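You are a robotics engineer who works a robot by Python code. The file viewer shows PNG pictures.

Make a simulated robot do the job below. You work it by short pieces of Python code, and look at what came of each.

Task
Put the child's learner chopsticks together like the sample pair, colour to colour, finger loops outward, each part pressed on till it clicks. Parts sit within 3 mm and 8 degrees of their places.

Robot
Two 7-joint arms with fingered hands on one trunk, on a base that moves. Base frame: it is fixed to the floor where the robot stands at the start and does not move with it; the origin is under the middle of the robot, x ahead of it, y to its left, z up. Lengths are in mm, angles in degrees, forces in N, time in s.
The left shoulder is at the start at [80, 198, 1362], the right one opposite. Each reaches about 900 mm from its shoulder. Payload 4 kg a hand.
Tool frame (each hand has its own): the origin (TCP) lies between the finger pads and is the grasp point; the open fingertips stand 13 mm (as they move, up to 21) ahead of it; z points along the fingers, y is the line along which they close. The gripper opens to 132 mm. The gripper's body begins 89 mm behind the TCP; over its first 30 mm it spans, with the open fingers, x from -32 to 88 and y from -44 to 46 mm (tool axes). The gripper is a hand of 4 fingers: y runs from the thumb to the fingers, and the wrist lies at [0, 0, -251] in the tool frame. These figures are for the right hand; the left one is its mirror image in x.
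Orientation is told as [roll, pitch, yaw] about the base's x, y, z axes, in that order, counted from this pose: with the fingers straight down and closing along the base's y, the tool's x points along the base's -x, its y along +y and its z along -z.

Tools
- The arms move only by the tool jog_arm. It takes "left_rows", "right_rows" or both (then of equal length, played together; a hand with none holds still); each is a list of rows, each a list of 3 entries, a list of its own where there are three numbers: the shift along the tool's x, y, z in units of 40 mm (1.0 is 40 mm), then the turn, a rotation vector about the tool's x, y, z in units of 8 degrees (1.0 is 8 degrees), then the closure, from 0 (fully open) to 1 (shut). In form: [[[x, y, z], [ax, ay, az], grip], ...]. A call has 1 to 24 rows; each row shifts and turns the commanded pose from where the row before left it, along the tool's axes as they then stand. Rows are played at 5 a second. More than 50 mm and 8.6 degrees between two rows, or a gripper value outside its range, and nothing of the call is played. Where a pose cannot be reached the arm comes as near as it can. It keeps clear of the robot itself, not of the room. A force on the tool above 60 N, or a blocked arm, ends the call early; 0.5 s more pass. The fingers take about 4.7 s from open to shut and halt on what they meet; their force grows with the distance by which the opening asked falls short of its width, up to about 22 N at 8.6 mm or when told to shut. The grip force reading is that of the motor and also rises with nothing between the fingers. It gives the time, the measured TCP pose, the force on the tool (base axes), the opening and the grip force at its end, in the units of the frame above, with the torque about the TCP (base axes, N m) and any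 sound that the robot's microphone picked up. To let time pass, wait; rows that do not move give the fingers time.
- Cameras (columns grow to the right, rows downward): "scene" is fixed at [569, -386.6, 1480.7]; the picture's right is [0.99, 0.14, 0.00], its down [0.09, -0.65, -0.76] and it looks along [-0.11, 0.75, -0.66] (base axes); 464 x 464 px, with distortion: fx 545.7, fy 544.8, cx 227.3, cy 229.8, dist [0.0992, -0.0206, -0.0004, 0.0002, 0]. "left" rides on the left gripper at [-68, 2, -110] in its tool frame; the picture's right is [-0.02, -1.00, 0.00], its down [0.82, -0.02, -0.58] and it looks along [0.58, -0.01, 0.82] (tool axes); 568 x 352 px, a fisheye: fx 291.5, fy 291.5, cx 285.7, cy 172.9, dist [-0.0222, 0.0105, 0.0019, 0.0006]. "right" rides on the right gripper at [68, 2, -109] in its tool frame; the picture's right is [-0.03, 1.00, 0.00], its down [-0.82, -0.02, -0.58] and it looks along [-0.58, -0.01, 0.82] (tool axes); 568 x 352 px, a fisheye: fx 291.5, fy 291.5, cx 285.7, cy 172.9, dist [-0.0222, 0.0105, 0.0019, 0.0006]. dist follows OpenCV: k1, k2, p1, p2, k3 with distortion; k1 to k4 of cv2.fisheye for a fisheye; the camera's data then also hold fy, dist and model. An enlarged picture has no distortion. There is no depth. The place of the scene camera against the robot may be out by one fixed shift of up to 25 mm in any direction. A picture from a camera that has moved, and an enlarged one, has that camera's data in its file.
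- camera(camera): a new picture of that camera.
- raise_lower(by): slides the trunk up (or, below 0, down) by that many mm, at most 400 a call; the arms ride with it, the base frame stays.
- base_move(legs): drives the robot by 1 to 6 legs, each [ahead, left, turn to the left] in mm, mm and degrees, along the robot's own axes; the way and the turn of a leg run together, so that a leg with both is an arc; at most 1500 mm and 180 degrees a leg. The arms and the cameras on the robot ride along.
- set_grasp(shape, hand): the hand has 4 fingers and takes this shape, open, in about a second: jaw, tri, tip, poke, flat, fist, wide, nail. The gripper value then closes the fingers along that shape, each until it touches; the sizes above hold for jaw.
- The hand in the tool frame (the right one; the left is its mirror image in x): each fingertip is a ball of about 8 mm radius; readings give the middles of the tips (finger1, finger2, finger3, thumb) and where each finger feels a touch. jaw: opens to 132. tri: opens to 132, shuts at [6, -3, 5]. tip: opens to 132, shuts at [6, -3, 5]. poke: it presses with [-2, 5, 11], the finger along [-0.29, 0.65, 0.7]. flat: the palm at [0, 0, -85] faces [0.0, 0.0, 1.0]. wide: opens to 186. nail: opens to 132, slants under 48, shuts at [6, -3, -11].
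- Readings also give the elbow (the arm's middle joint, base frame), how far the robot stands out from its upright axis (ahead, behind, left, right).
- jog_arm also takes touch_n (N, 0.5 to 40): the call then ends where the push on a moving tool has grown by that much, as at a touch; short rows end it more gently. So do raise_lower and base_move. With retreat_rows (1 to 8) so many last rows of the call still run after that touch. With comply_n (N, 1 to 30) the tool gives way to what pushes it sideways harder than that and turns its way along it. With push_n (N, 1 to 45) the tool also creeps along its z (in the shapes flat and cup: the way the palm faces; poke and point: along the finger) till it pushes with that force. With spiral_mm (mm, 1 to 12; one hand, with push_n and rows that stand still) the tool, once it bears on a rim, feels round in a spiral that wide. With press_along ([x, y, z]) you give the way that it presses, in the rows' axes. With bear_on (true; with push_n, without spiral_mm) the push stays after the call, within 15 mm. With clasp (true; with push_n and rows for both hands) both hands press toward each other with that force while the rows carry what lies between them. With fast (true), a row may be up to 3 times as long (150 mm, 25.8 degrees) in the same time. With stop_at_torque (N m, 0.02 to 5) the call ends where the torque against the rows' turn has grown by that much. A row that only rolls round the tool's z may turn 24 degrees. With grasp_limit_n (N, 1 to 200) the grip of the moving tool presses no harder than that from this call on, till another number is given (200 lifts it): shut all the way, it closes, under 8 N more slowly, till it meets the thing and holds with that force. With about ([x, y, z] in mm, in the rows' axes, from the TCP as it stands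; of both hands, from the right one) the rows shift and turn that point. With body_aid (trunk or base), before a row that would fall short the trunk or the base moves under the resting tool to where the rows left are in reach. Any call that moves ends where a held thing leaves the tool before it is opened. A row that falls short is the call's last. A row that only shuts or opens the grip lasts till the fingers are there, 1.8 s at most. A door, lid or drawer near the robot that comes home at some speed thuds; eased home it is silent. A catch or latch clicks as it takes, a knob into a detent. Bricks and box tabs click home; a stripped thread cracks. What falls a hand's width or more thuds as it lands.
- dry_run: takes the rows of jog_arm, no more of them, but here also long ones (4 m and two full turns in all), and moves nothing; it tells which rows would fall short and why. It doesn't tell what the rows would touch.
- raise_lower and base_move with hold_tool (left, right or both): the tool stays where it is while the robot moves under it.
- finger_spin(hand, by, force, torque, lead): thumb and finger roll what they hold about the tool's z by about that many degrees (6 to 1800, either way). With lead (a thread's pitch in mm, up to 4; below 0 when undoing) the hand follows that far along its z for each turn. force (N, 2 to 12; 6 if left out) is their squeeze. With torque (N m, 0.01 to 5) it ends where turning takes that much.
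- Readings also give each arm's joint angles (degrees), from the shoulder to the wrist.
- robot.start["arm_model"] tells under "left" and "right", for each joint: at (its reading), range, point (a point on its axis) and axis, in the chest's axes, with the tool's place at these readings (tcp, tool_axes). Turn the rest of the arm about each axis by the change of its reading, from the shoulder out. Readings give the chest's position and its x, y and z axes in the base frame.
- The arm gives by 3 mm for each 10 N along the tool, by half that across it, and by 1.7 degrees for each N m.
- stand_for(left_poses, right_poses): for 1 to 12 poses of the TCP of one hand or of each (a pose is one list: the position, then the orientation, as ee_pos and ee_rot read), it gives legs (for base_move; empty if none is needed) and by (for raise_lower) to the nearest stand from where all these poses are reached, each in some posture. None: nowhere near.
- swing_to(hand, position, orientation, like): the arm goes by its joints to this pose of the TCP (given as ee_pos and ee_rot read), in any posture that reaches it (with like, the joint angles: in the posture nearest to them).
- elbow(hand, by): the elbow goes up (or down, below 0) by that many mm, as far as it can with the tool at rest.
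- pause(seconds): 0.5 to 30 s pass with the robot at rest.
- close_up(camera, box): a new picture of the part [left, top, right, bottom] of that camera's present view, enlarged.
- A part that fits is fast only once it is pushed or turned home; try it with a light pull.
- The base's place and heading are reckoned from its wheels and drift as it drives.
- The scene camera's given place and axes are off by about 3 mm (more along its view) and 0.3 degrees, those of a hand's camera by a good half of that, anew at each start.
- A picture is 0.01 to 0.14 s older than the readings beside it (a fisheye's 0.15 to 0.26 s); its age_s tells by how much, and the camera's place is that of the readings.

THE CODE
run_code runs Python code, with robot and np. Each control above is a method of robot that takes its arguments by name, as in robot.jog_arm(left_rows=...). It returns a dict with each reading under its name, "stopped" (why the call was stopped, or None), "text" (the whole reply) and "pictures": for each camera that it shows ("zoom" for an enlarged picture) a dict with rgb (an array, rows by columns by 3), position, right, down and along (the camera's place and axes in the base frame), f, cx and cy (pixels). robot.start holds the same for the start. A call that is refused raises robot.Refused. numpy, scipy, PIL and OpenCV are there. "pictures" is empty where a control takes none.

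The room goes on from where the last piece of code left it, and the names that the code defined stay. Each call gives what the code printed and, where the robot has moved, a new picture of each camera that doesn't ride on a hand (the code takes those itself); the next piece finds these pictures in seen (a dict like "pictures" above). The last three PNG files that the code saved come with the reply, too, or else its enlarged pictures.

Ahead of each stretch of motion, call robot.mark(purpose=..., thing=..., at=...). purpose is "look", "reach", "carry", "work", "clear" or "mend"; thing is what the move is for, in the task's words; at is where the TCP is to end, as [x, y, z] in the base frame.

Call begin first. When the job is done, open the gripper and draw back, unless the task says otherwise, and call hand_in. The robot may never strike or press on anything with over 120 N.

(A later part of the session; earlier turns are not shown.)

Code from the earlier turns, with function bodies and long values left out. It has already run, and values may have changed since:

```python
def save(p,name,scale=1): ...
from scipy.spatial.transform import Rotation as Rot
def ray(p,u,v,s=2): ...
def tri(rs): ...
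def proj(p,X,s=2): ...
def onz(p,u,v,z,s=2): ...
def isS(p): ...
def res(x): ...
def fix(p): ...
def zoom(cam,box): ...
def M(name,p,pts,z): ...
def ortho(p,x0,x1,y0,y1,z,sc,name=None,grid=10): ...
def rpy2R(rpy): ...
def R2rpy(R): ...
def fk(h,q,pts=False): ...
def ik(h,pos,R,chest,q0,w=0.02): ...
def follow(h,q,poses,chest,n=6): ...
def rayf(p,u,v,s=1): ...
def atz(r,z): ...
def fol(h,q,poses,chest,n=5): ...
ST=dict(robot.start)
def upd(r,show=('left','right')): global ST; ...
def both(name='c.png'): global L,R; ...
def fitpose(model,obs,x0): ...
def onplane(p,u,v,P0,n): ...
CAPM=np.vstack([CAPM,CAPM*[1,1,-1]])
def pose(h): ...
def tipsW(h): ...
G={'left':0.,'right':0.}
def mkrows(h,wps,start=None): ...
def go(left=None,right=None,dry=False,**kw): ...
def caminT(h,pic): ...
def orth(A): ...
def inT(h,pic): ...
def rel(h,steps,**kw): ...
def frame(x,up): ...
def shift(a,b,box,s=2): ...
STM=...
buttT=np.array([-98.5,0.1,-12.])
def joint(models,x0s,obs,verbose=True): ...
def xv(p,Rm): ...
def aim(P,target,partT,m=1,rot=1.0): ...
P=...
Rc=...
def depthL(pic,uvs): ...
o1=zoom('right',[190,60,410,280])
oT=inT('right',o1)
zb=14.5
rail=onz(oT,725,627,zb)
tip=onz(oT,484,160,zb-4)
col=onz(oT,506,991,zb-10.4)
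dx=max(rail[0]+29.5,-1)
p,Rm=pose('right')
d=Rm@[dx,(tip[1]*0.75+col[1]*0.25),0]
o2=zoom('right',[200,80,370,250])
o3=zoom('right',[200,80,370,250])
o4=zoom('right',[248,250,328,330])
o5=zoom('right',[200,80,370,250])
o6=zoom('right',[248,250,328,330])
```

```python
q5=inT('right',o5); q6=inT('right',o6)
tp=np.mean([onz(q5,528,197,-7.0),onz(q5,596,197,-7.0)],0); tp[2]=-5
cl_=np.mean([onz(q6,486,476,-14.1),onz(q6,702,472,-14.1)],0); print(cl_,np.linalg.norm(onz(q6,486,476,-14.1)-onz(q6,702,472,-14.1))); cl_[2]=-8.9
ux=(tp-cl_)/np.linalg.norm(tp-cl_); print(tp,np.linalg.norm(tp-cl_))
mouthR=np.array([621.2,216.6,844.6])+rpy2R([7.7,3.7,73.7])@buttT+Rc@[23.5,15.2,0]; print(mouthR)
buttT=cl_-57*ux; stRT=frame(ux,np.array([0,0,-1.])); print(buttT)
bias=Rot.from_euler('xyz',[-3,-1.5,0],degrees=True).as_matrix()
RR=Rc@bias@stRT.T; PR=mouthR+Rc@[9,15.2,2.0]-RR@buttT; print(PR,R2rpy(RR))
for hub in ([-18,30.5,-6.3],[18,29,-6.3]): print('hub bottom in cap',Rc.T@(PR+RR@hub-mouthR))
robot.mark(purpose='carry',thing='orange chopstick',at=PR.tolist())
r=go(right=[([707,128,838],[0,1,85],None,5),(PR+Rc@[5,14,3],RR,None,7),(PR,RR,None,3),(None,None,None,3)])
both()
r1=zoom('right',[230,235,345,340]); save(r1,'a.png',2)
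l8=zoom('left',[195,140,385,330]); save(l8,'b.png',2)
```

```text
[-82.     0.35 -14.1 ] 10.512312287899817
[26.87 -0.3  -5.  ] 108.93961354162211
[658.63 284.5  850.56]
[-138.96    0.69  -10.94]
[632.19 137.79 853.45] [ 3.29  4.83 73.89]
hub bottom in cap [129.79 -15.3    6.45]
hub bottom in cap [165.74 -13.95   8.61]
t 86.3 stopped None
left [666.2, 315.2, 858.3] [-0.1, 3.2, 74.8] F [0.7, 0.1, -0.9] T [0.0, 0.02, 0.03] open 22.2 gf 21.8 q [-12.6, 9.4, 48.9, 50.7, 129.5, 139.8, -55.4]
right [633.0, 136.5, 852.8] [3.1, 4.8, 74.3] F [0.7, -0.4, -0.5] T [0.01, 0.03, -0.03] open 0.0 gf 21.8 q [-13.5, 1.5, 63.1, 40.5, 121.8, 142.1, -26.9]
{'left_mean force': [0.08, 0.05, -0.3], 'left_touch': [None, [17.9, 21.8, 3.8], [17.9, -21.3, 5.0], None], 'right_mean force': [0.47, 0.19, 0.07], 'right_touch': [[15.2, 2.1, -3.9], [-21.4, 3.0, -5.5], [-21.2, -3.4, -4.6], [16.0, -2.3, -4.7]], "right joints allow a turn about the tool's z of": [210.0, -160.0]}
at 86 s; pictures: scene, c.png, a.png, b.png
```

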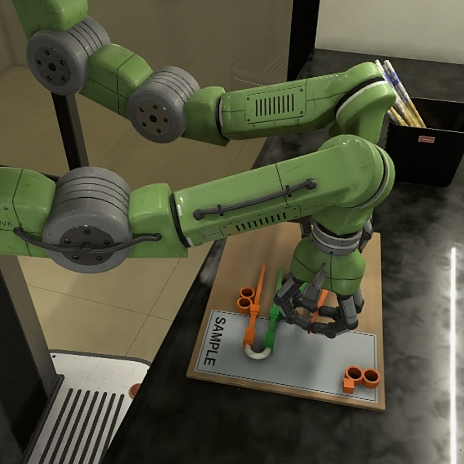

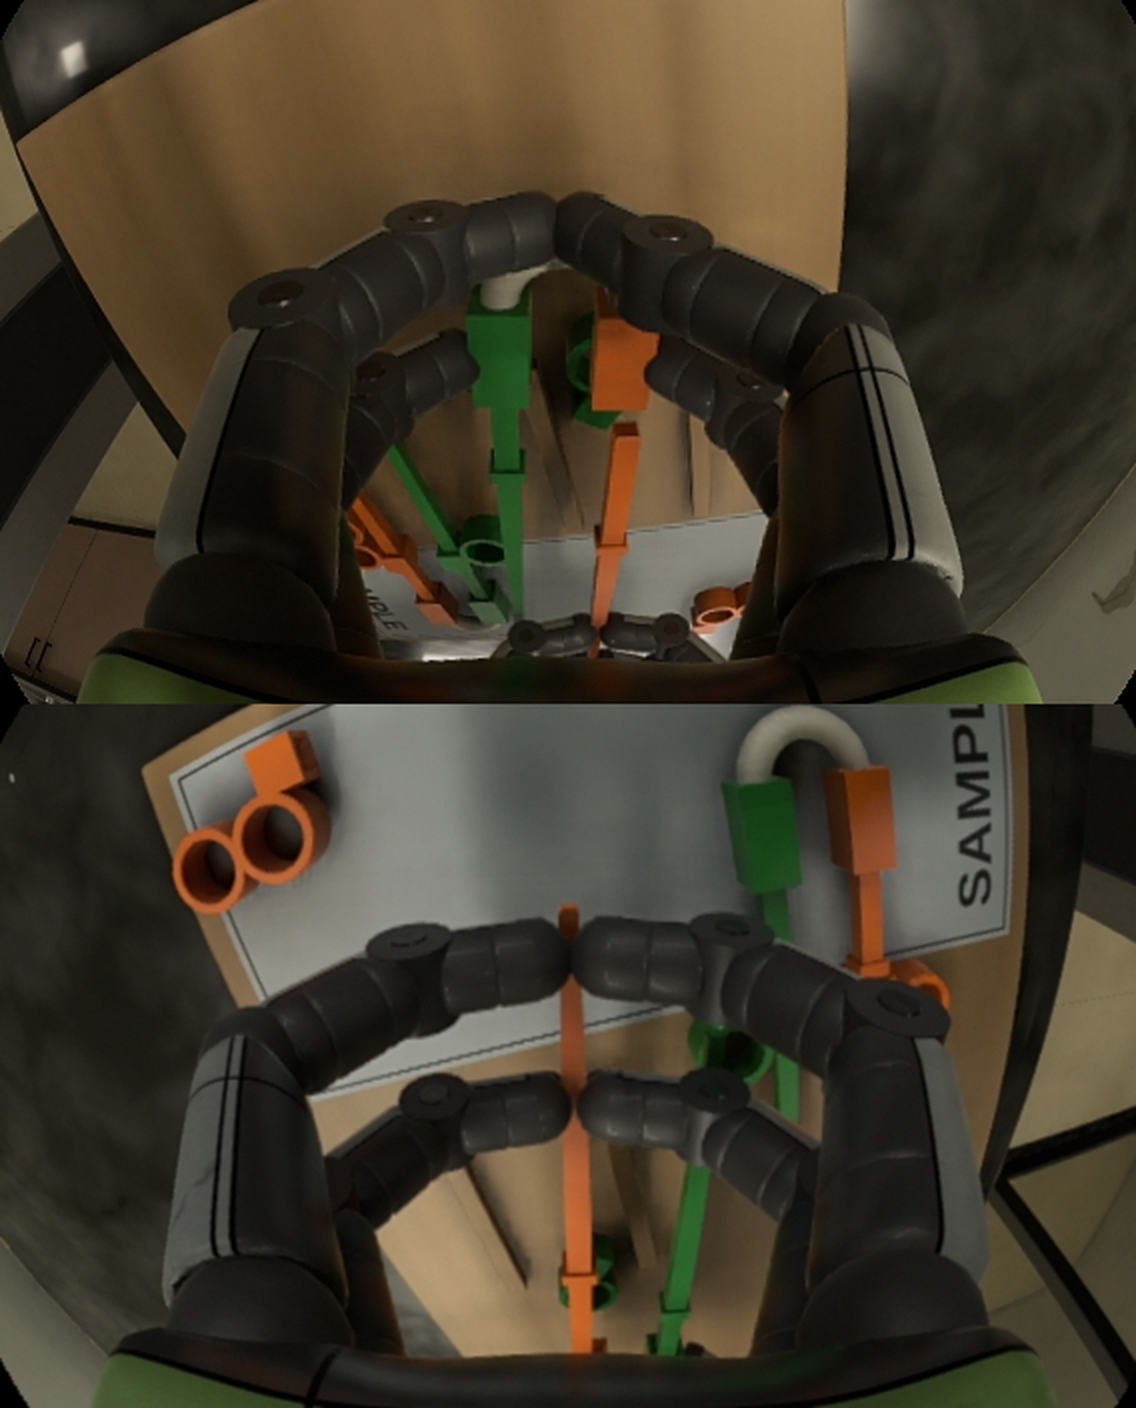

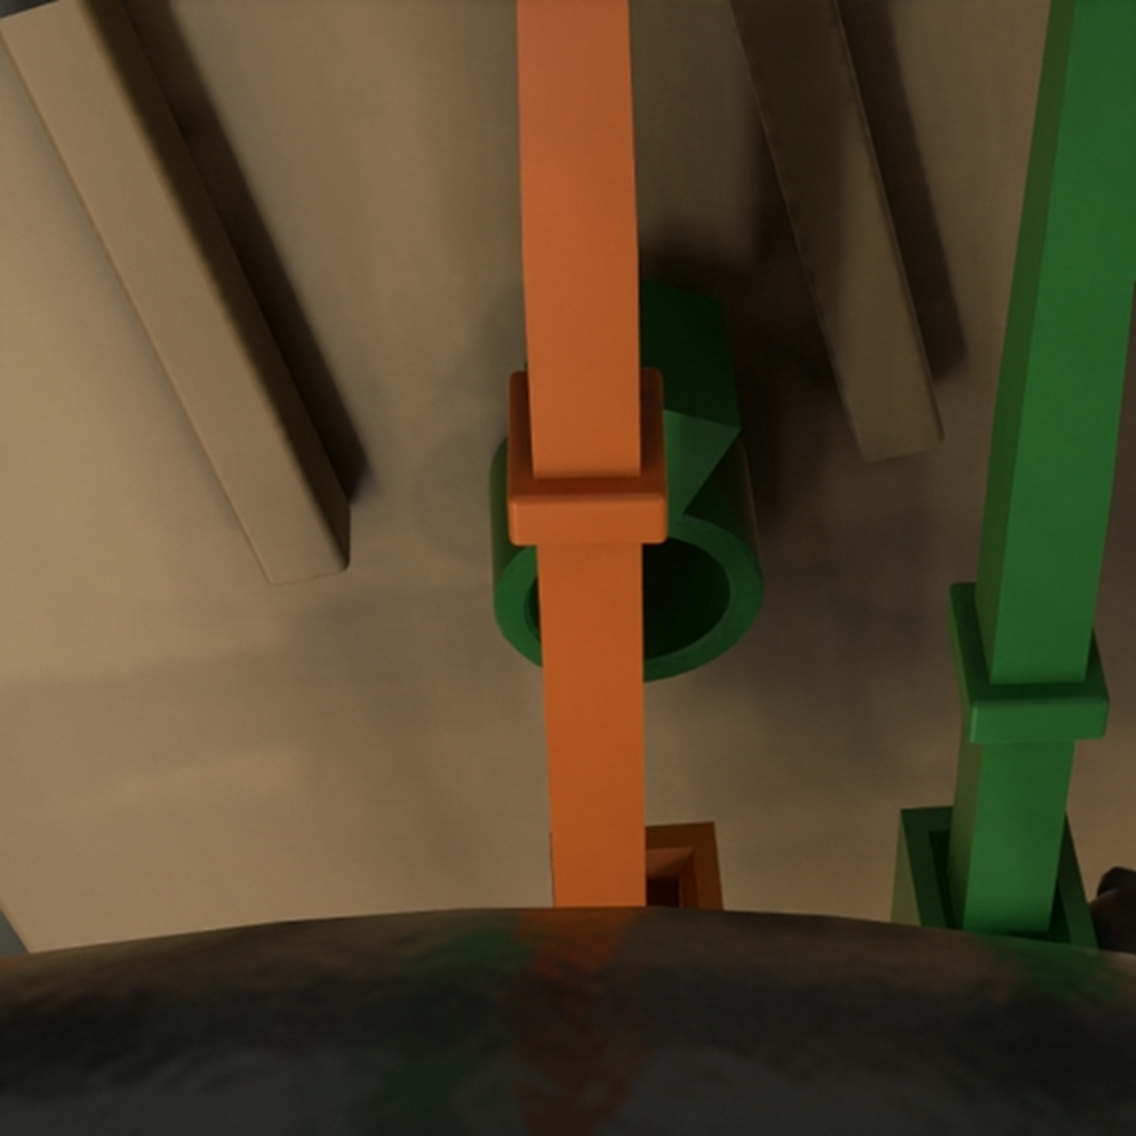

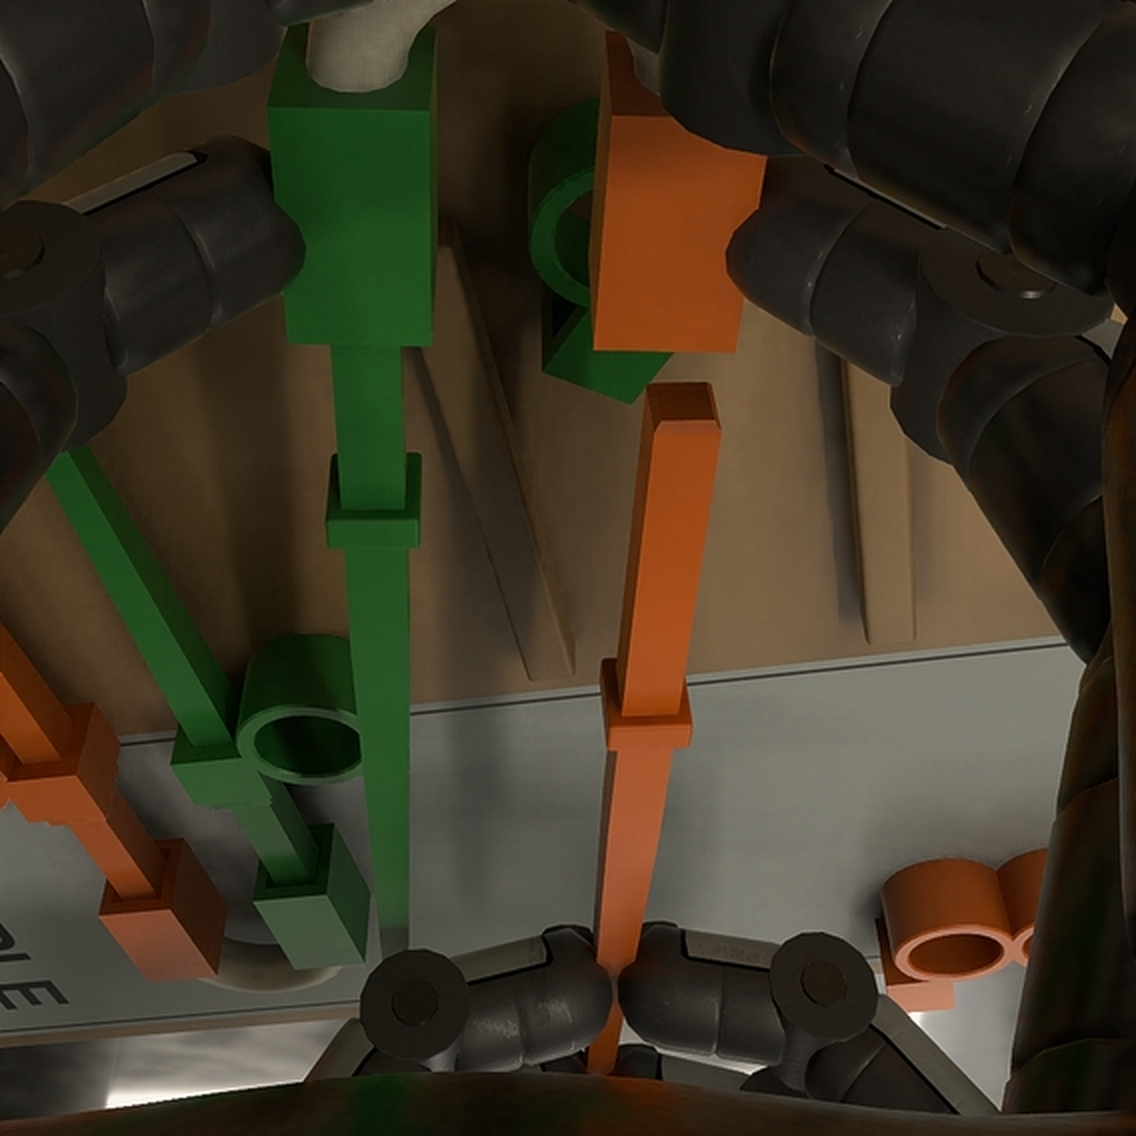

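```python
ASM=np.vstack([CAPM,STM+[-23.4,-15.2,0],STM+[-23.4,15.2,0]])  # 16..27 green stick, 28..39 orange stick
capL2=([0,1,2,3,4,5,7,10,15,18,19,20,21,27],[(288,343),(432,345),(430,111),(268,107),(594,350),(735,352),(612,115),(438,26),(607,31),(419,547),(327,546),(419,520),(326,519),(422,452)])
P=joint([ASM,STM],[xv(*P[0]),xv(P[0][0]+Rc@[10,15,2],Rc)],[
 (l8,'L',0,*capL2),
 (l8,'L',1,[0,1,2,3,4,5],[(721,431),(652,434),(690,747),(608,749),(693,725),(609,728)]),
 (r1,'R',0,[9,12,18,19,20,21,22,23,24],[(901,809),(714,822),(969,702),(1110,699),(969,745),(1105,738),(949,583),(991,684),(1086,680)]),
 (r1,'R',1,[2,3,4,5,6,7,8],[(508,497),(668,494),(511,546),(668,542),(509,371),(533,478),(640,476)])])
Rc=P[0][1]
```

```text
rms 1.03 max 3.6 cam [-0.93  2.67  0.21]
cap [655.18 286.96 849.12] [  -0.34   -1.03 -105.78]
rel [ 9.27 18.05  4.75] [-2.06  0.17  0.28]
at 86 s; pictures: none, as the robot has not moved
```

```python
C0=P[0][0]
for uv in [(415,1001),(415,948),(825,985)]: print(Rc.T@(onplane(l8,*uv,C0+Rc[:,0]*120,Rc[:,0])-C0))
p,Rm=pose('right'); print('TCP in cap',Rc.T@(p-C0),'stick axis at rear pair',Rc.T@(P[1][0]+P[1][1][:,0]*121-C0))
def aim2(P,target,eul,partT,m=1):
    p,Rm=pose('right'); dR=P[0][1]@Rot.from_euler('xyz',eul,degrees=True).as_matrix()@P[m][1].T
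    d=P[0][0]+P[0][1]@np.array(target,float)-P[m][0]
    Rn=dR@Rm; return p+Rm@partT+d-Rn@partT, Rn
pn,Rn=aim2(P,[2.5,15.2,0.2],[-2.5,-0.9,0],buttT); print(Rc.T@(pn-p),R2rpy(Rn))
r=go(right=[(pn,Rn,None,3),(None,None,None,3)])
r1=zoom('right',[230,235,345,340]); save(r1,'a.png',2)
l8=zoom('left',[195,140,385,330]); save(l8,'b.png',2)
```

```text
[120.   -11.21  16.58]
[120.   -11.64   9.1 ]
[120.    48.31  13.99]
TCP in cap [150.87  19.56   1.09] stick axis at rear pair [130.26  18.65   4.38]
[-6.76 -3.55 -1.93] [ 3.53  5.88 74.05]
t 87.6 stopped None
left [666.1, 315.2, 858.2] [-0.1, 3.2, 74.8] F [0.1, -0.3, -0.1] T [0.02, 0.0, 0.01] open 22.2 gf 21.9 q [-12.6, 9.4, 48.9, 50.7, 129.5, 139.8, -55.4]
right [632.9, 144.1, 851.9] [3.5, 5.3, 74.2] F [-0.5, 0.2, 0.7] T [-0.03, 0.01, 0.03] open 0.0 gf 21.8 q [-14.7, 2.3, 62.6, 39.7, 121.1, 142.6, -26.1]
{'left_mean force': [-0.15, 0.06, 0.02], 'left_touch': [None, [17.6, 21.6, 4.2], [17.9, -21.5, 4.5], None], 'right_mean force': [-0.19, -0.06, -0.21], 'right_touch': [[15.3, 2.3, -4.1], [-22.3, 2.8, -4.7], [-20.6, -2.8, -4.1], [16.1, -2.1, -4.4]], "right joints allow a turn about the tool's z of": [210.0, -160.0]}
at 88 s; pictures: scene, a.png, b.png
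```

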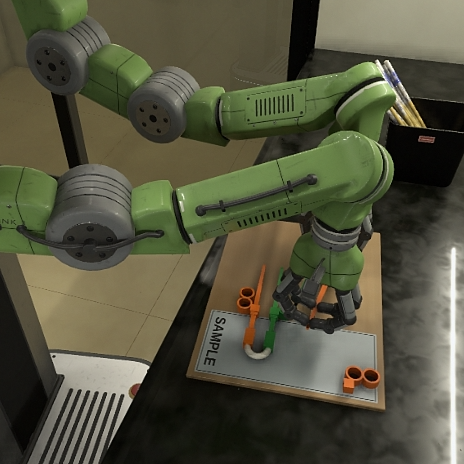

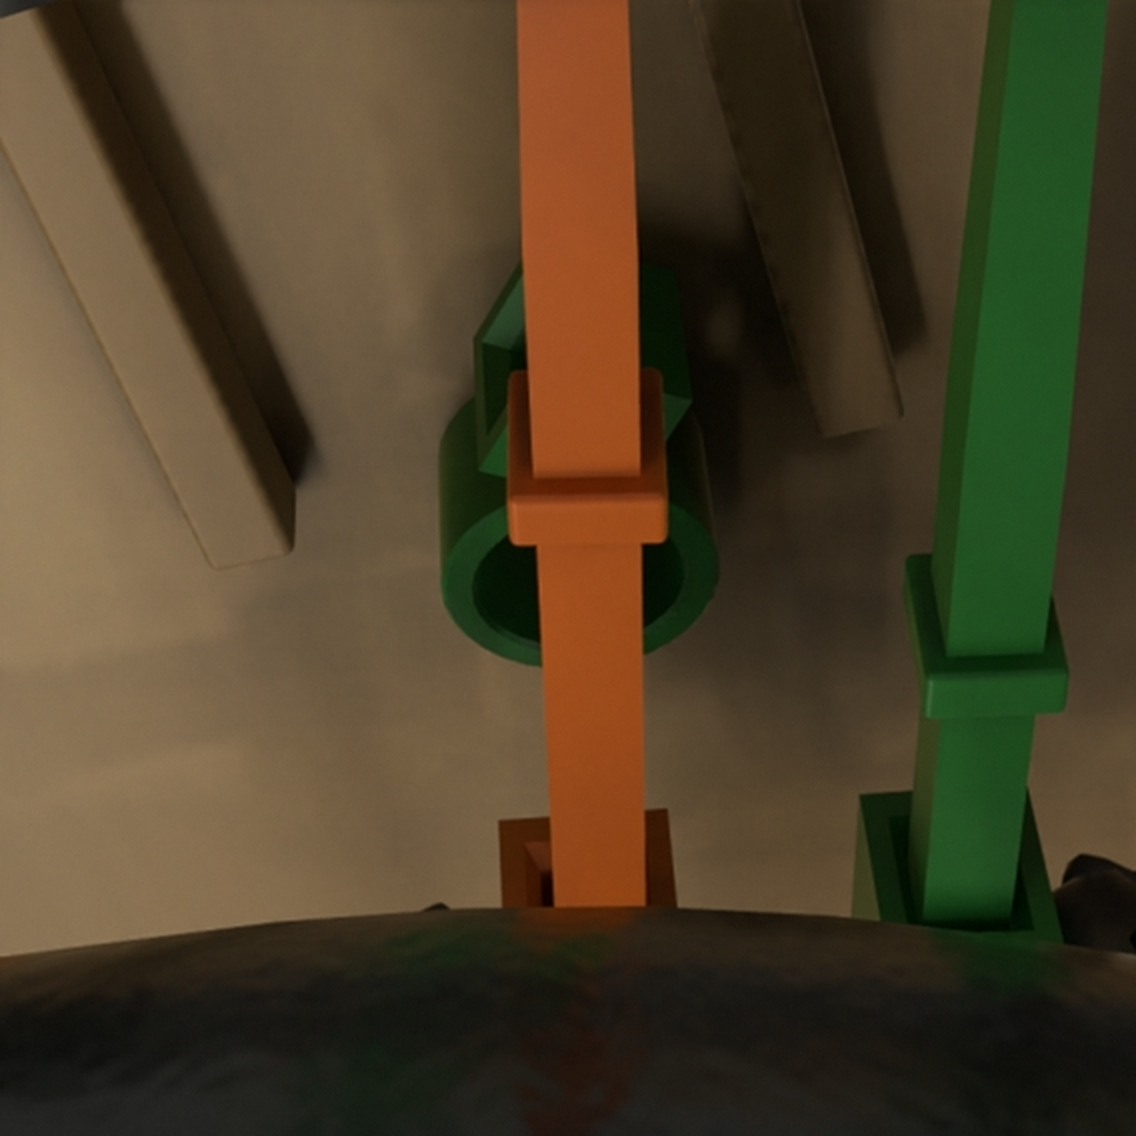

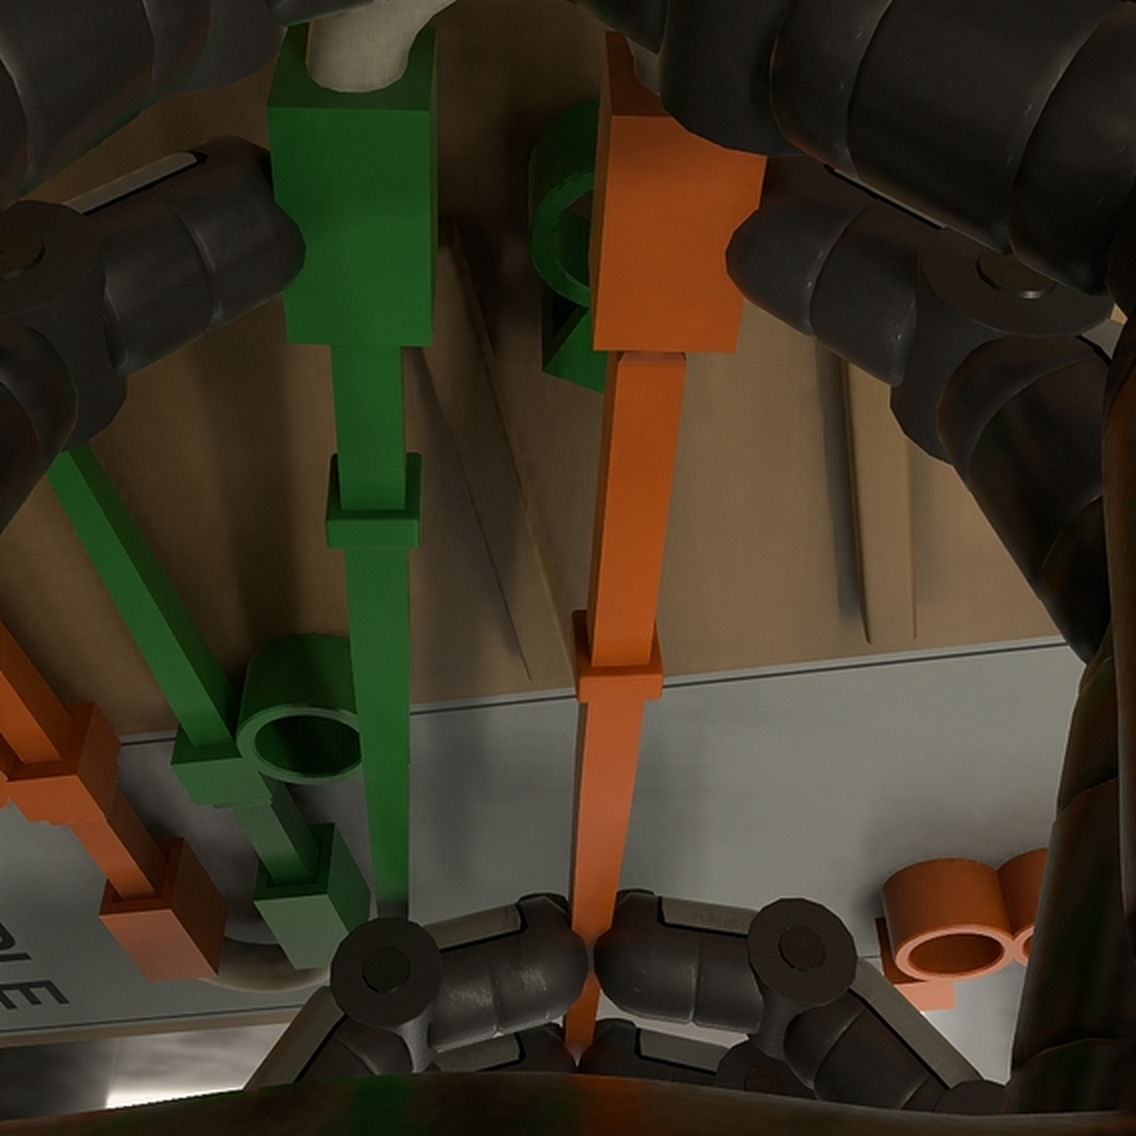

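```python
P=joint([ASM,STM],[xv(*P[0]),xv(*P[1])],[
 (l8,'L',0,*capL2),
 (l8,'L',1,[0,1,2,3,4,5],[(688,360),(619,362),(661,697),(578,700),(663,674),(578,677)]),
 (r1,'R',0,[8,9,12,13,18,19,20,21,22,23,24],[(1029,786),(859,795),(667,809),(498,821),(925,676),(1069,671),(925,719),(1065,713),(904,556),(948,657),(1045,652)]),
 (r1,'R',1,[2,3,4,5,6,7,8],[(508,497),(668,494),(511,546),(668,542),(509,371),(533,478),(640,476)])])
Rc=P[0][1];C0=P[0][0]; print(Rc.T@(onplane(l8,386,918,C0+Rc[:,0]*113.5,Rc[:,0])-C0))
```

```text
rms 1.02 max 3.1 cam [-0.63  1.47  2.09]
cap [655.06 286.95 849.14] [  -0.33   -1.02 -105.8 ]
rel [ 2.14 14.23  1.65] [-2.37 -0.74 -0.02]
[113.5  -15.75   7.94]
at 88 s; pictures: none, as the robot has not moved
```

```python
pn,Rn=aim2(P,[0.8,15.2,0.1],[-1.0,-0.4,0],buttT); print(Rc.T@(pn-pose('right')[0]))
robot.mark(purpose='work',thing='orange chopstick into the orange socket',at=(pn+Rc@[-24,0,0]).tolist())
r=go(right=[(pn,Rn,None,2),(pn+Rc@[-14,0,0],None,None,6),(None,None,None,2)],touch_n=5)
r1=zoom('right',[230,235,345,340]); save(r1,'a.png',2)
l8=zoom('left',[195,140,385,330]); save(l8,'b.png',2)
```

```text
[-1.35  1.08 -2.37]
t 89.8 stopped None
left [665.9, 317.6, 858.0] [-0.3, 3.0, 74.9] F [1.0, 3.1, -0.3] T [0.05, 0.01, 0.06] open 22.2 gf 21.4 q [-12.5, 9.4, 48.9, 50.7, 129.4, 139.7, -55.3]
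right [638.3, 160.0, 849.5] [2.3, 5.1, 74.1] F [-1.0, -3.1, 0.3] T [0.05, -0.03, 0.0] open 0.0 gf 21.9 q [-16.5, 3.8, 59.8, 41.0, 122.3, 140.6, -22.8]
{'left_mean force': [0.67, 3.07, -0.85], 'left_touch': [[-16.4, 2.9, 5.1], [17.8, 22.5, 4.5], [18.1, -22.3, 5.3], None], 'right_mean force': [-0.6, -3.03, 0.03], 'right_touch': [[14.7, 1.9, -5.0], [-21.7, 3.5, -4.8], [-21.0, -2.8, -5.1], [15.5, -2.9, -5.2]], "right joints allow a turn about the tool's z of": [210.0, -160.0]}
at 90 s; pictures: scene, a.png, b.png
```

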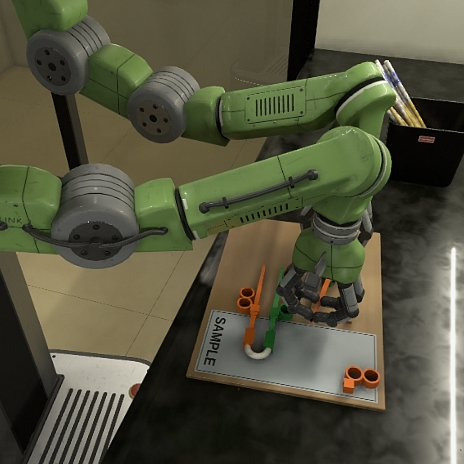

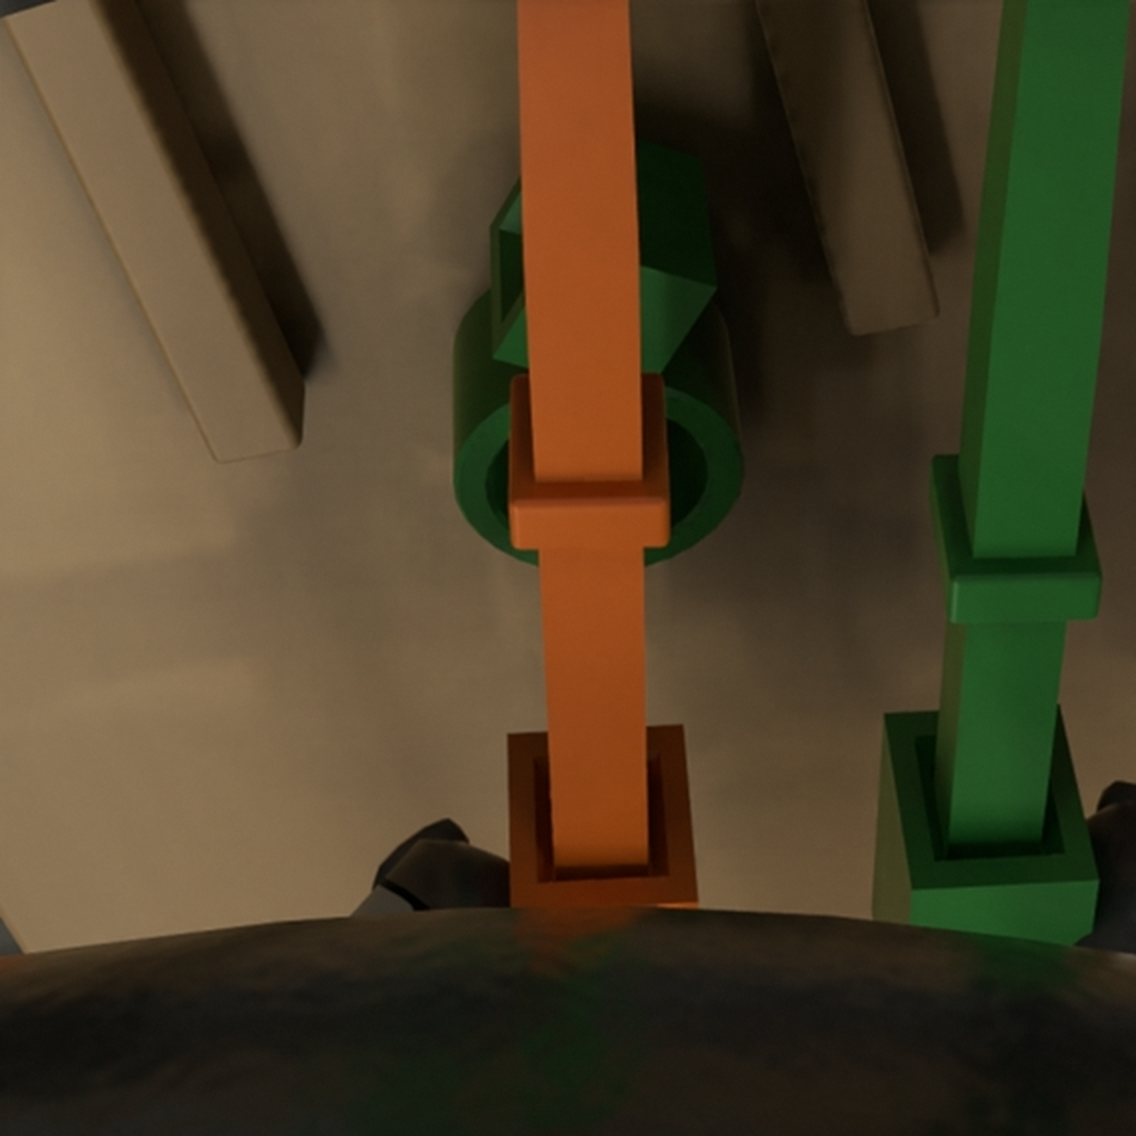

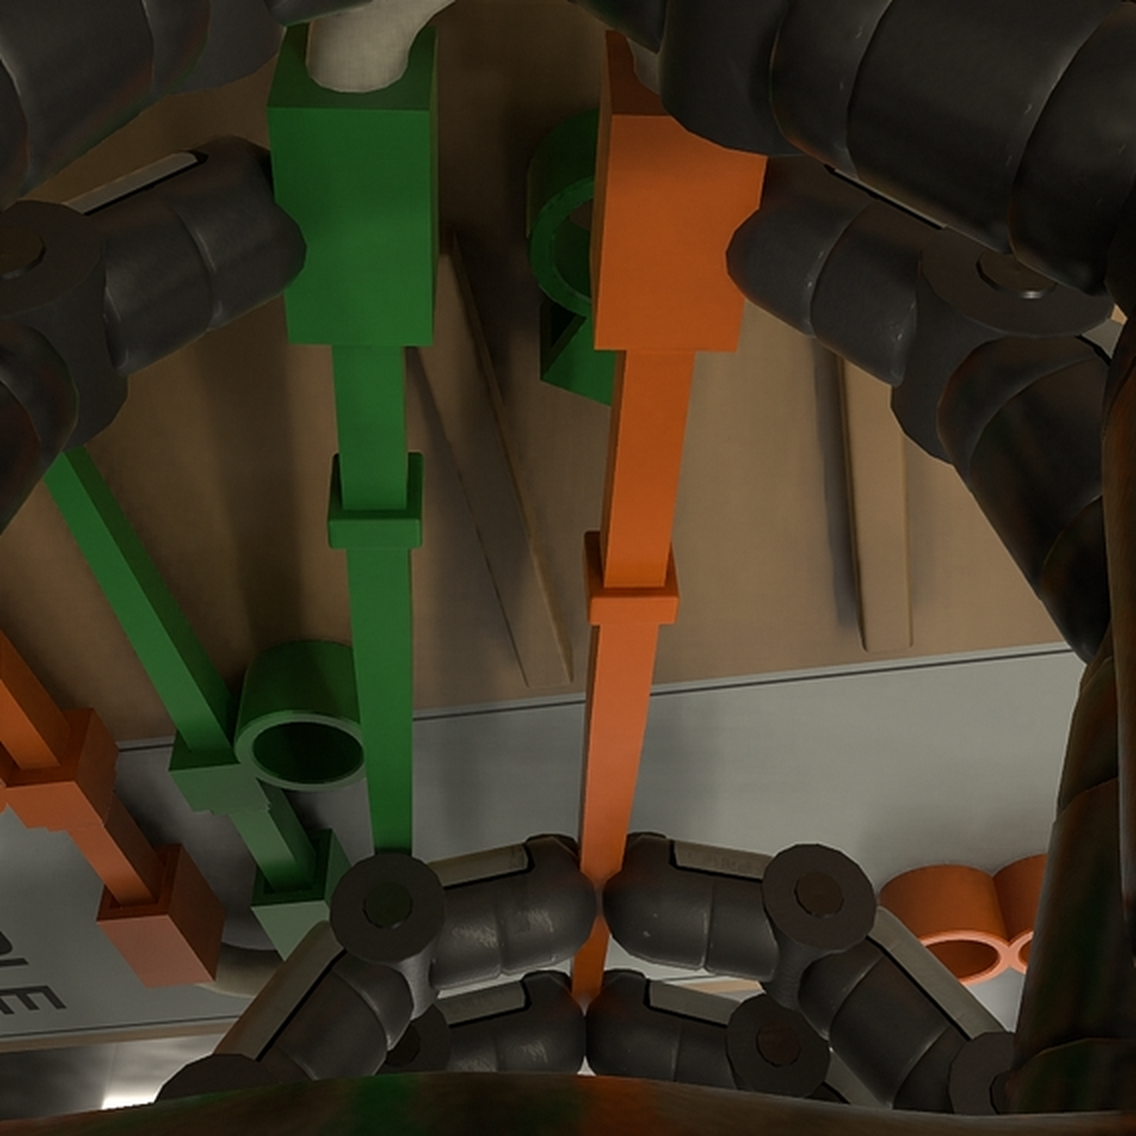

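```python
r=go(right=rel('right',[(Rc@[-20,0,0],None,None,11),([0,0,0],None,None,3)]),touch_n=12)
r1=zoom('right',[200,80,420,330]); save(r1,'a.png',2)
l8=zoom('left',[195,140,385,330]); save(l8,'b.png',2)
```

```text
t 92.8 stopped None
left [666.7, 320.4, 858.5] [-0.4, 2.8, 75.3] F [3.6, 13.1, -1.8] T [0.14, -0.05, 0.18] open 22.3 gf 21.9 q [-12.3, 9.4, 48.9, 50.7, 129.1, 139.6, -55.3]
right [643.2, 174.2, 848.7] [2.2, 5.2, 74.1] F [-3.7, -12.7, 0.1] T [0.14, -0.04, 0.07] open 0.0 gf 22.1 q [-18.1, 6.9, 57.2, 40.1, 122.9, 139.8, -20.6]
{'left_mean force': [3.49, 12.5, -1.01], 'left_touch': [[-15.3, 2.7, 6.5], [17.8, 20.6, 4.2], [18.6, -22.3, 5.0], None], 'right_mean force': [-3.92, -12.65, 0.87], 'right_touch': [[14.3, 2.0, -4.3], [-22.5, 3.3, -4.7], [-19.6, -2.8, -4.5], [16.7, -2.8, -4.4]], "right joints allow a turn about the tool's z of": [210.0, -160.0], 'heard': 'snap'}
at 93 s; pictures: scene, a.png, b.png
```

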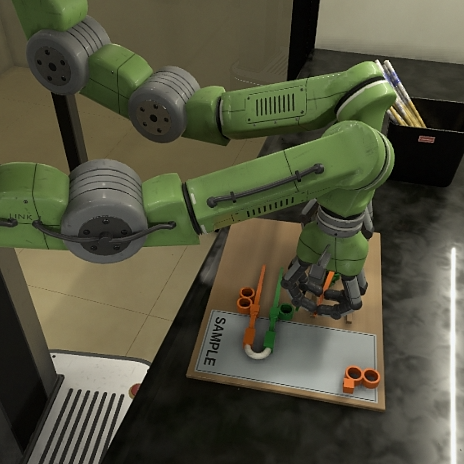

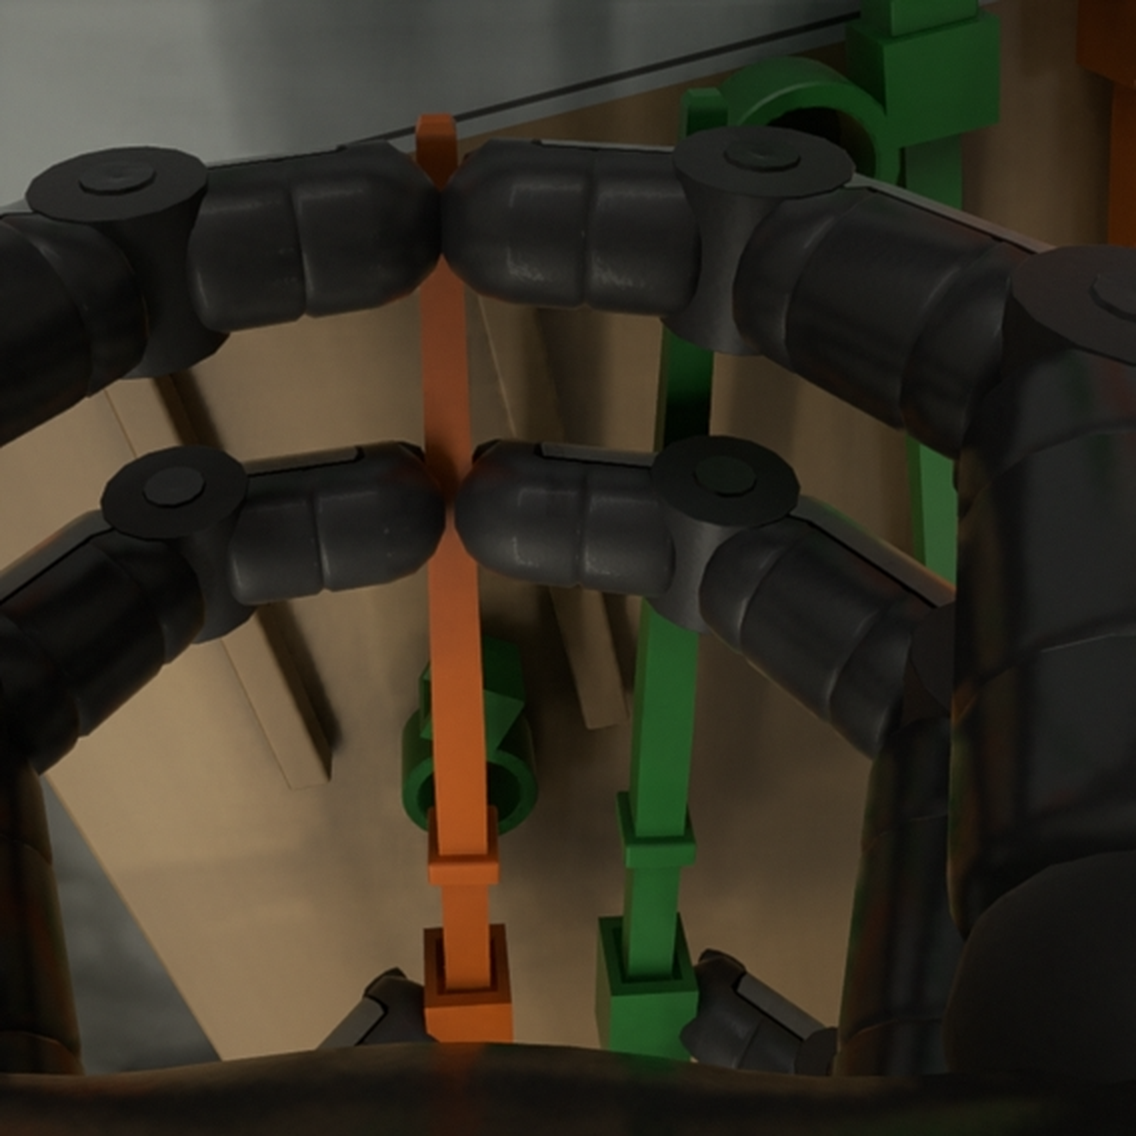

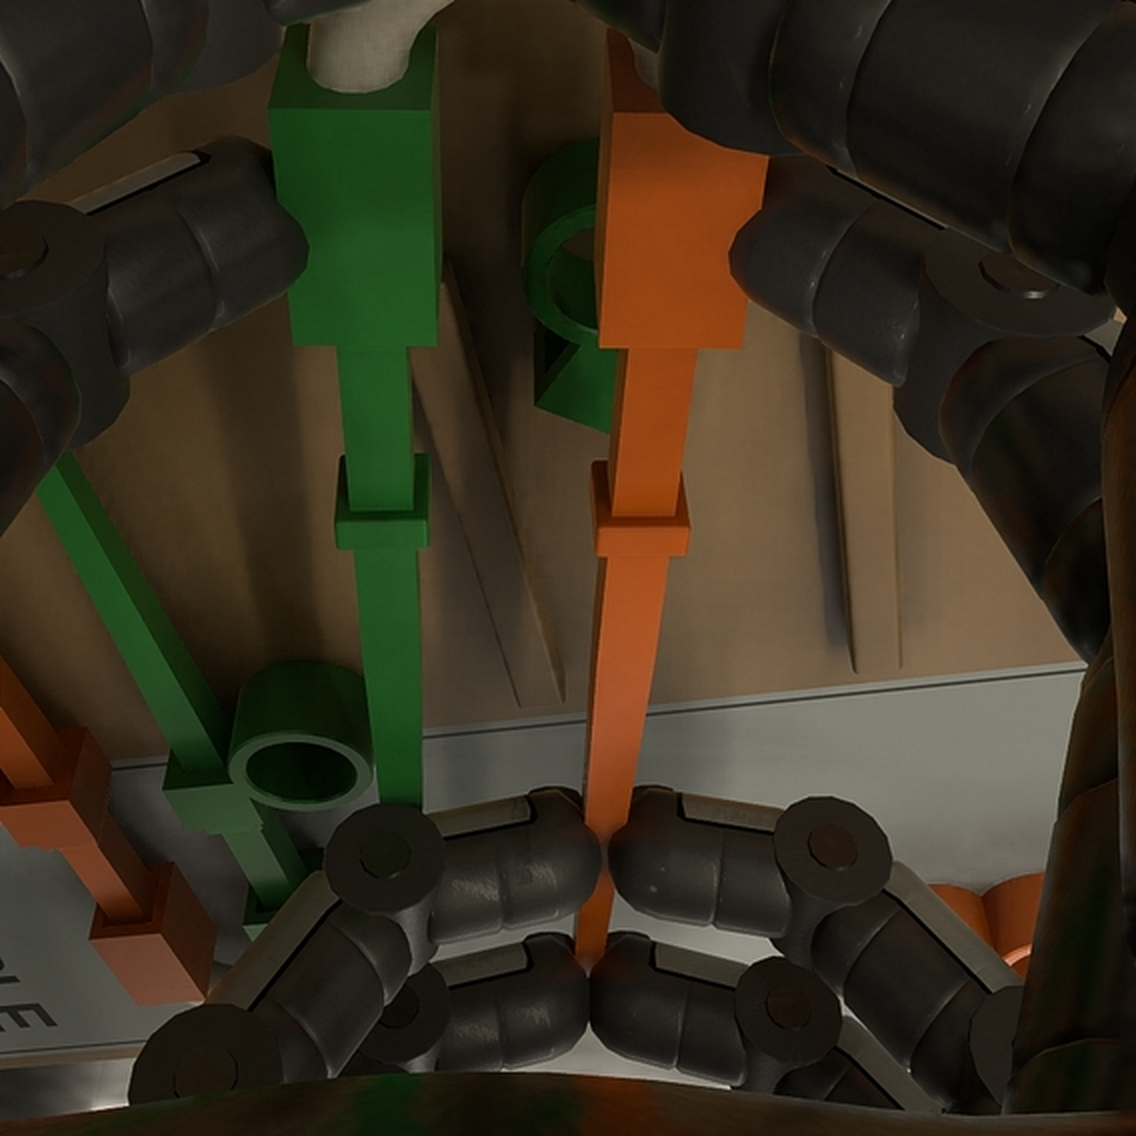

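```python
robot.mark(purpose='work',thing='orange chopstick (light pull)',at=(pose('right')[0]+Rc@[6,0,0]).tolist())
r=go(right=rel('right',[(Rc@[11.5,0,0],None,None,5),([0,0,0],None,None,3)]),touch_n=19)
l8=zoom('left',[195,140,385,330]); save(l8,'b.png',2)
```

```text
t 94.6 stopped None
left [664.1, 314.5, 857.8] [-0.2, 3.3, 74.7] F [-1.5, -2.4, -0.1] T [0.01, -0.01, 0.0] open 22.1 gf 22.3 q [-12.6, 9.4, 48.9, 50.7, 129.6, 139.8, -55.4]
right [638.0, 168.4, 849.7] [2.3, 5.2, 74.0] F [1.4, 1.9, 0.3] T [0.02, 0.0, -0.04] open 0.0 gf 22.0 q [-17.5, 5.4, 58.6, 40.6, 122.4, 140.5, -21.7]
{'left_mean force': [-1.15, -1.95, -0.18], 'left_touch': [None, [18.2, 22.0, 4.9], [17.5, -21.6, 4.6], None], 'right_mean force': [0.62, 2.09, -0.46], 'right_touch': [[15.5, 1.6, -4.0], [-21.8, 1.8, -5.2], [-20.9, -3.0, -5.0], [16.3, -2.9, -4.1]], "right joints allow a turn about the tool's z of": [210.0, -160.0]}
at 95 s; pictures: scene, b.png
```

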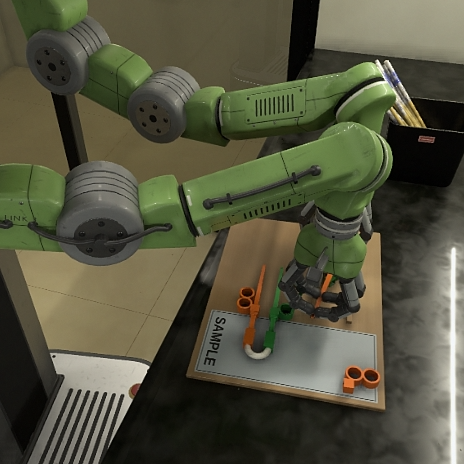

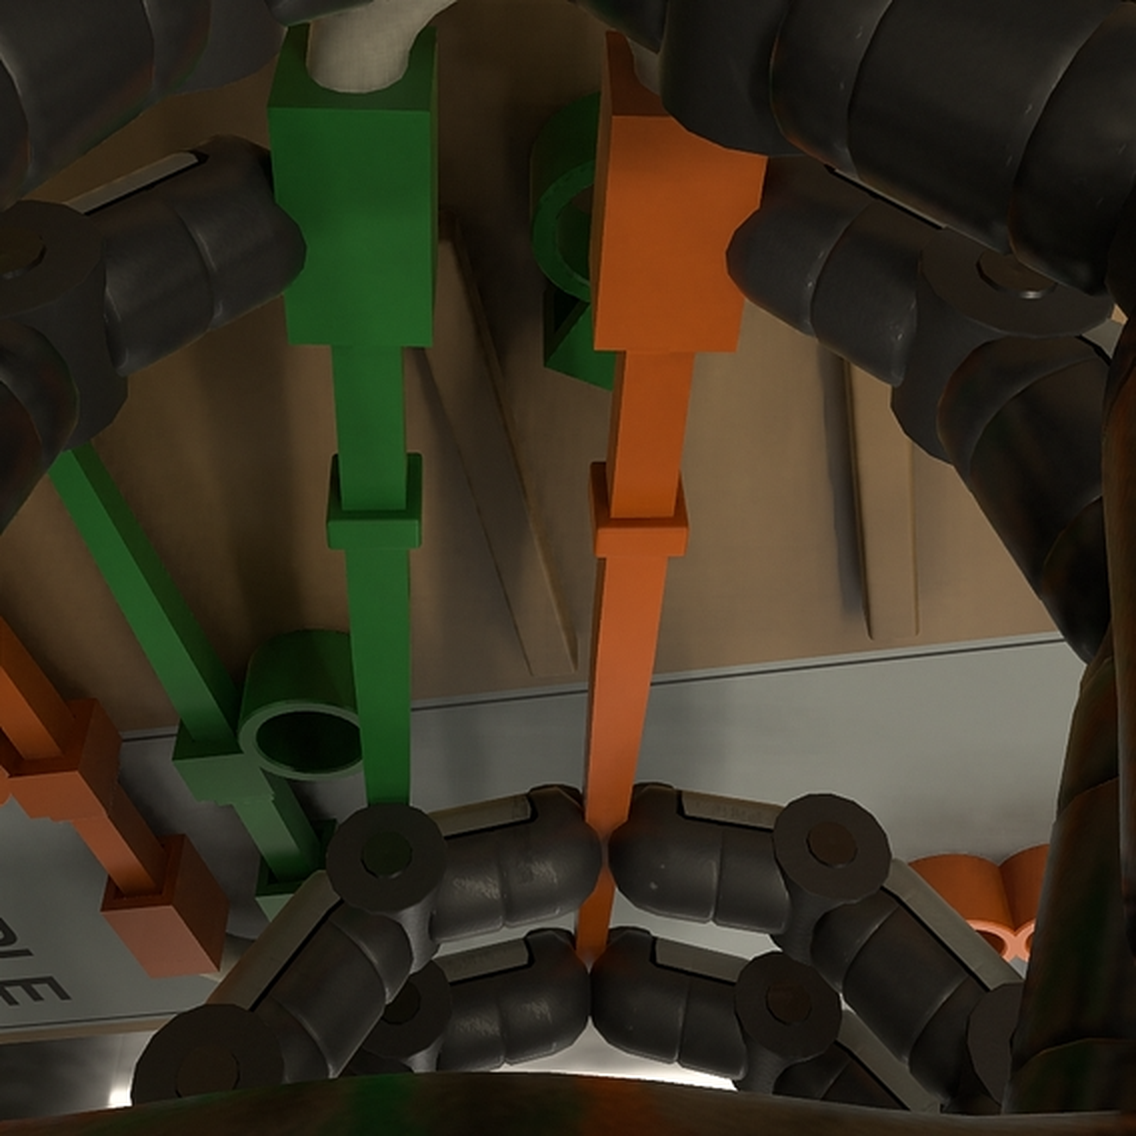

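```python
r=go(right=rel('right',[(Rc@[1.5,0,0],None,None,1),([0,0,0],None,None,3)]))
l9=zoom('left',[195,140,385,330]); print('collar shift px',shift(l8,l9,[575,500,705,575]),'socket',shift(l8,l9,[580,320,750,375]))
robot.mark(purpose='clear',thing='orange chopstick',at=[640,150,885])
r=go(right=rel('right',[(Rc@[-3,0,0],None,1.0,1),([0,0,0],None,0.89,1),([0,-2,12],None,None,1),([3,-16,24],[0,0,10],None,2)]))
l9=zoom('left',[195,140,385,330]); save(l9,'b.png',2)
PO=np.array([675.1,70.9,839.2]); RO=rpy2R([0,-25,178.2])
robot.mark(purpose='reach',thing='orange finger loops',at=PO.tolist())
r=upd(robot.set_grasp(shape='jaw',hand='right')); G['right']=0
w_=[(PO+[0,0,22],RO,0.65,13),(None,None,None,3)]
t=robot.dry_run(right_rows=mkrows('right',w_+[(PO+[3,0,-2],RO,0.65,2)]))['text']; print(t)
if t.startswith('every row'):
    r=go(right=w_); both()
    o1=zoom('right',[170,10,400,240]); save(o1,'a.png',2)
```

```text
t 95.5 stopped None
left [665.4, 314.3, 859.3] [-0.3, 3.3, 74.7] F [-1.8, -5.7, 0.6] T [-0.02, 0.03, -0.02] open 22.1 gf 21.9 q [-12.7, 9.4, 48.9, 50.7, 129.7, 139.9, -55.4]
right [638.7, 167.1, 849.9] [2.3, 5.2, 74.1] F [0.6, 5.7, -0.3] T [-0.03, 0.03, -0.05] open 0.0 gf 22.0 q [-17.3, 5.2, 58.7, 40.7, 122.4, 140.5, -21.9]
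{'left_mean force': [-1.49, -5.87, -0.04], 'left_touch': [None, [18.0, 22.3, 4.2], [18.1, -21.2, 4.4], None], 'right_mean force': [1.8, 5.46, -0.36], 'right_touch': [[15.2, 2.9, -4.2], [-21.8, 2.2, -5.3], [-21.0, -3.6, -5.0], [15.7, -3.2, -3.5]], "right joints allow a turn about the tool's z of": [210.0, -160.0]}
collar shift px [ 1.26 -0.09] socket [-0.32  0.27]
t 97.7 stopped None
left [665.3, 315.5, 857.5] [-0.2, 3.2, 74.8] F [-0.6, 0.2, -0.2] T [-0.02, -0.04, 0.05] open 22.1 gf 22.0 q [-12.6, 9.4, 48.9, 50.7, 129.5, 139.8, -55.4]
right [642.3, 151.0, 883.5] [2.3, 5.0, 83.8] F [0.2, -0.1, -0.2] T [-0.02, -0.01, 0.03] open 13.5 gf 0.1 q [-15.6, 3.3, 67.6, 36.3, 118.8, 144.2, -36.6]
{'left_touch': [None, [18.1, 21.6, 3.8], [18.0, -22.0, 4.7], None], "right joints allow a turn about the tool's z of": [220.0, -150.0]}
t 98.6 stopped None
left [665.5, 315.6, 857.4] [-0.2, 3.2, 74.8] F [-0.1, 0.4, 0.0] T [0.0, 0.02, 0.0] open 22.1 gf 22.3 q [-12.6, 9.4, 48.9, 50.7, 129.5, 139.8, -55.4]
right [642.5, 151.4, 883.3] [2.3, 5.1, 83.7] F [-0.1, 0.1, -0.4] T [0.02, -0.02, 0.0] open 125.4 gf 0.1 q [-15.7, 3.4, 67.5, 36.2, 118.7, 144.2, -36.5]
{'left_touch': [None, [17.7, 21.8, 4.2], [17.1, -22.5, 4.5], None]}
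every row is in reach
right fingertips at the last pose, as now bent (base frame): [[690.0, -4.0, 828.0], [658.0, -3.0, 843.0], [661.0, 143.0, 843.0], [694.0, 142.0, 827.0]]
t 102.0 stopped None
left [665.3, 315.3, 857.6] [-0.2, 3.1, 74.8] F [0.4, 0.4, 0.4] T [0.01, -0.01, 0.0] open 23.7 gf 22.0 q [-12.6, 8.5, 51.6, 48.8, 129.7, 139.5, -55.2]
right [676.6, 69.5, 862.8] [0.2, -24.8, 178.5] F [0.2, 0.6, -0.2] T [0.0, -0.06, 0.0] open 46.0 gf 0.2 q [-2.5, 46.3, 36.5, 0.7, 128.7, 138.5, -138.8]
{'left_mean force': [0.04, 0.07, 0.04], 'left_touch': [None, [18.2, 22.7, 3.9], [17.5, -22.5, 4.8], None], 'right_mean force': [-0.04, -0.12, -0.12], "right joints allow a turn about the tool's z of": [330.0, -30.0]}
at 102 s; pictures: scene, b.png, c.png, a.png
```

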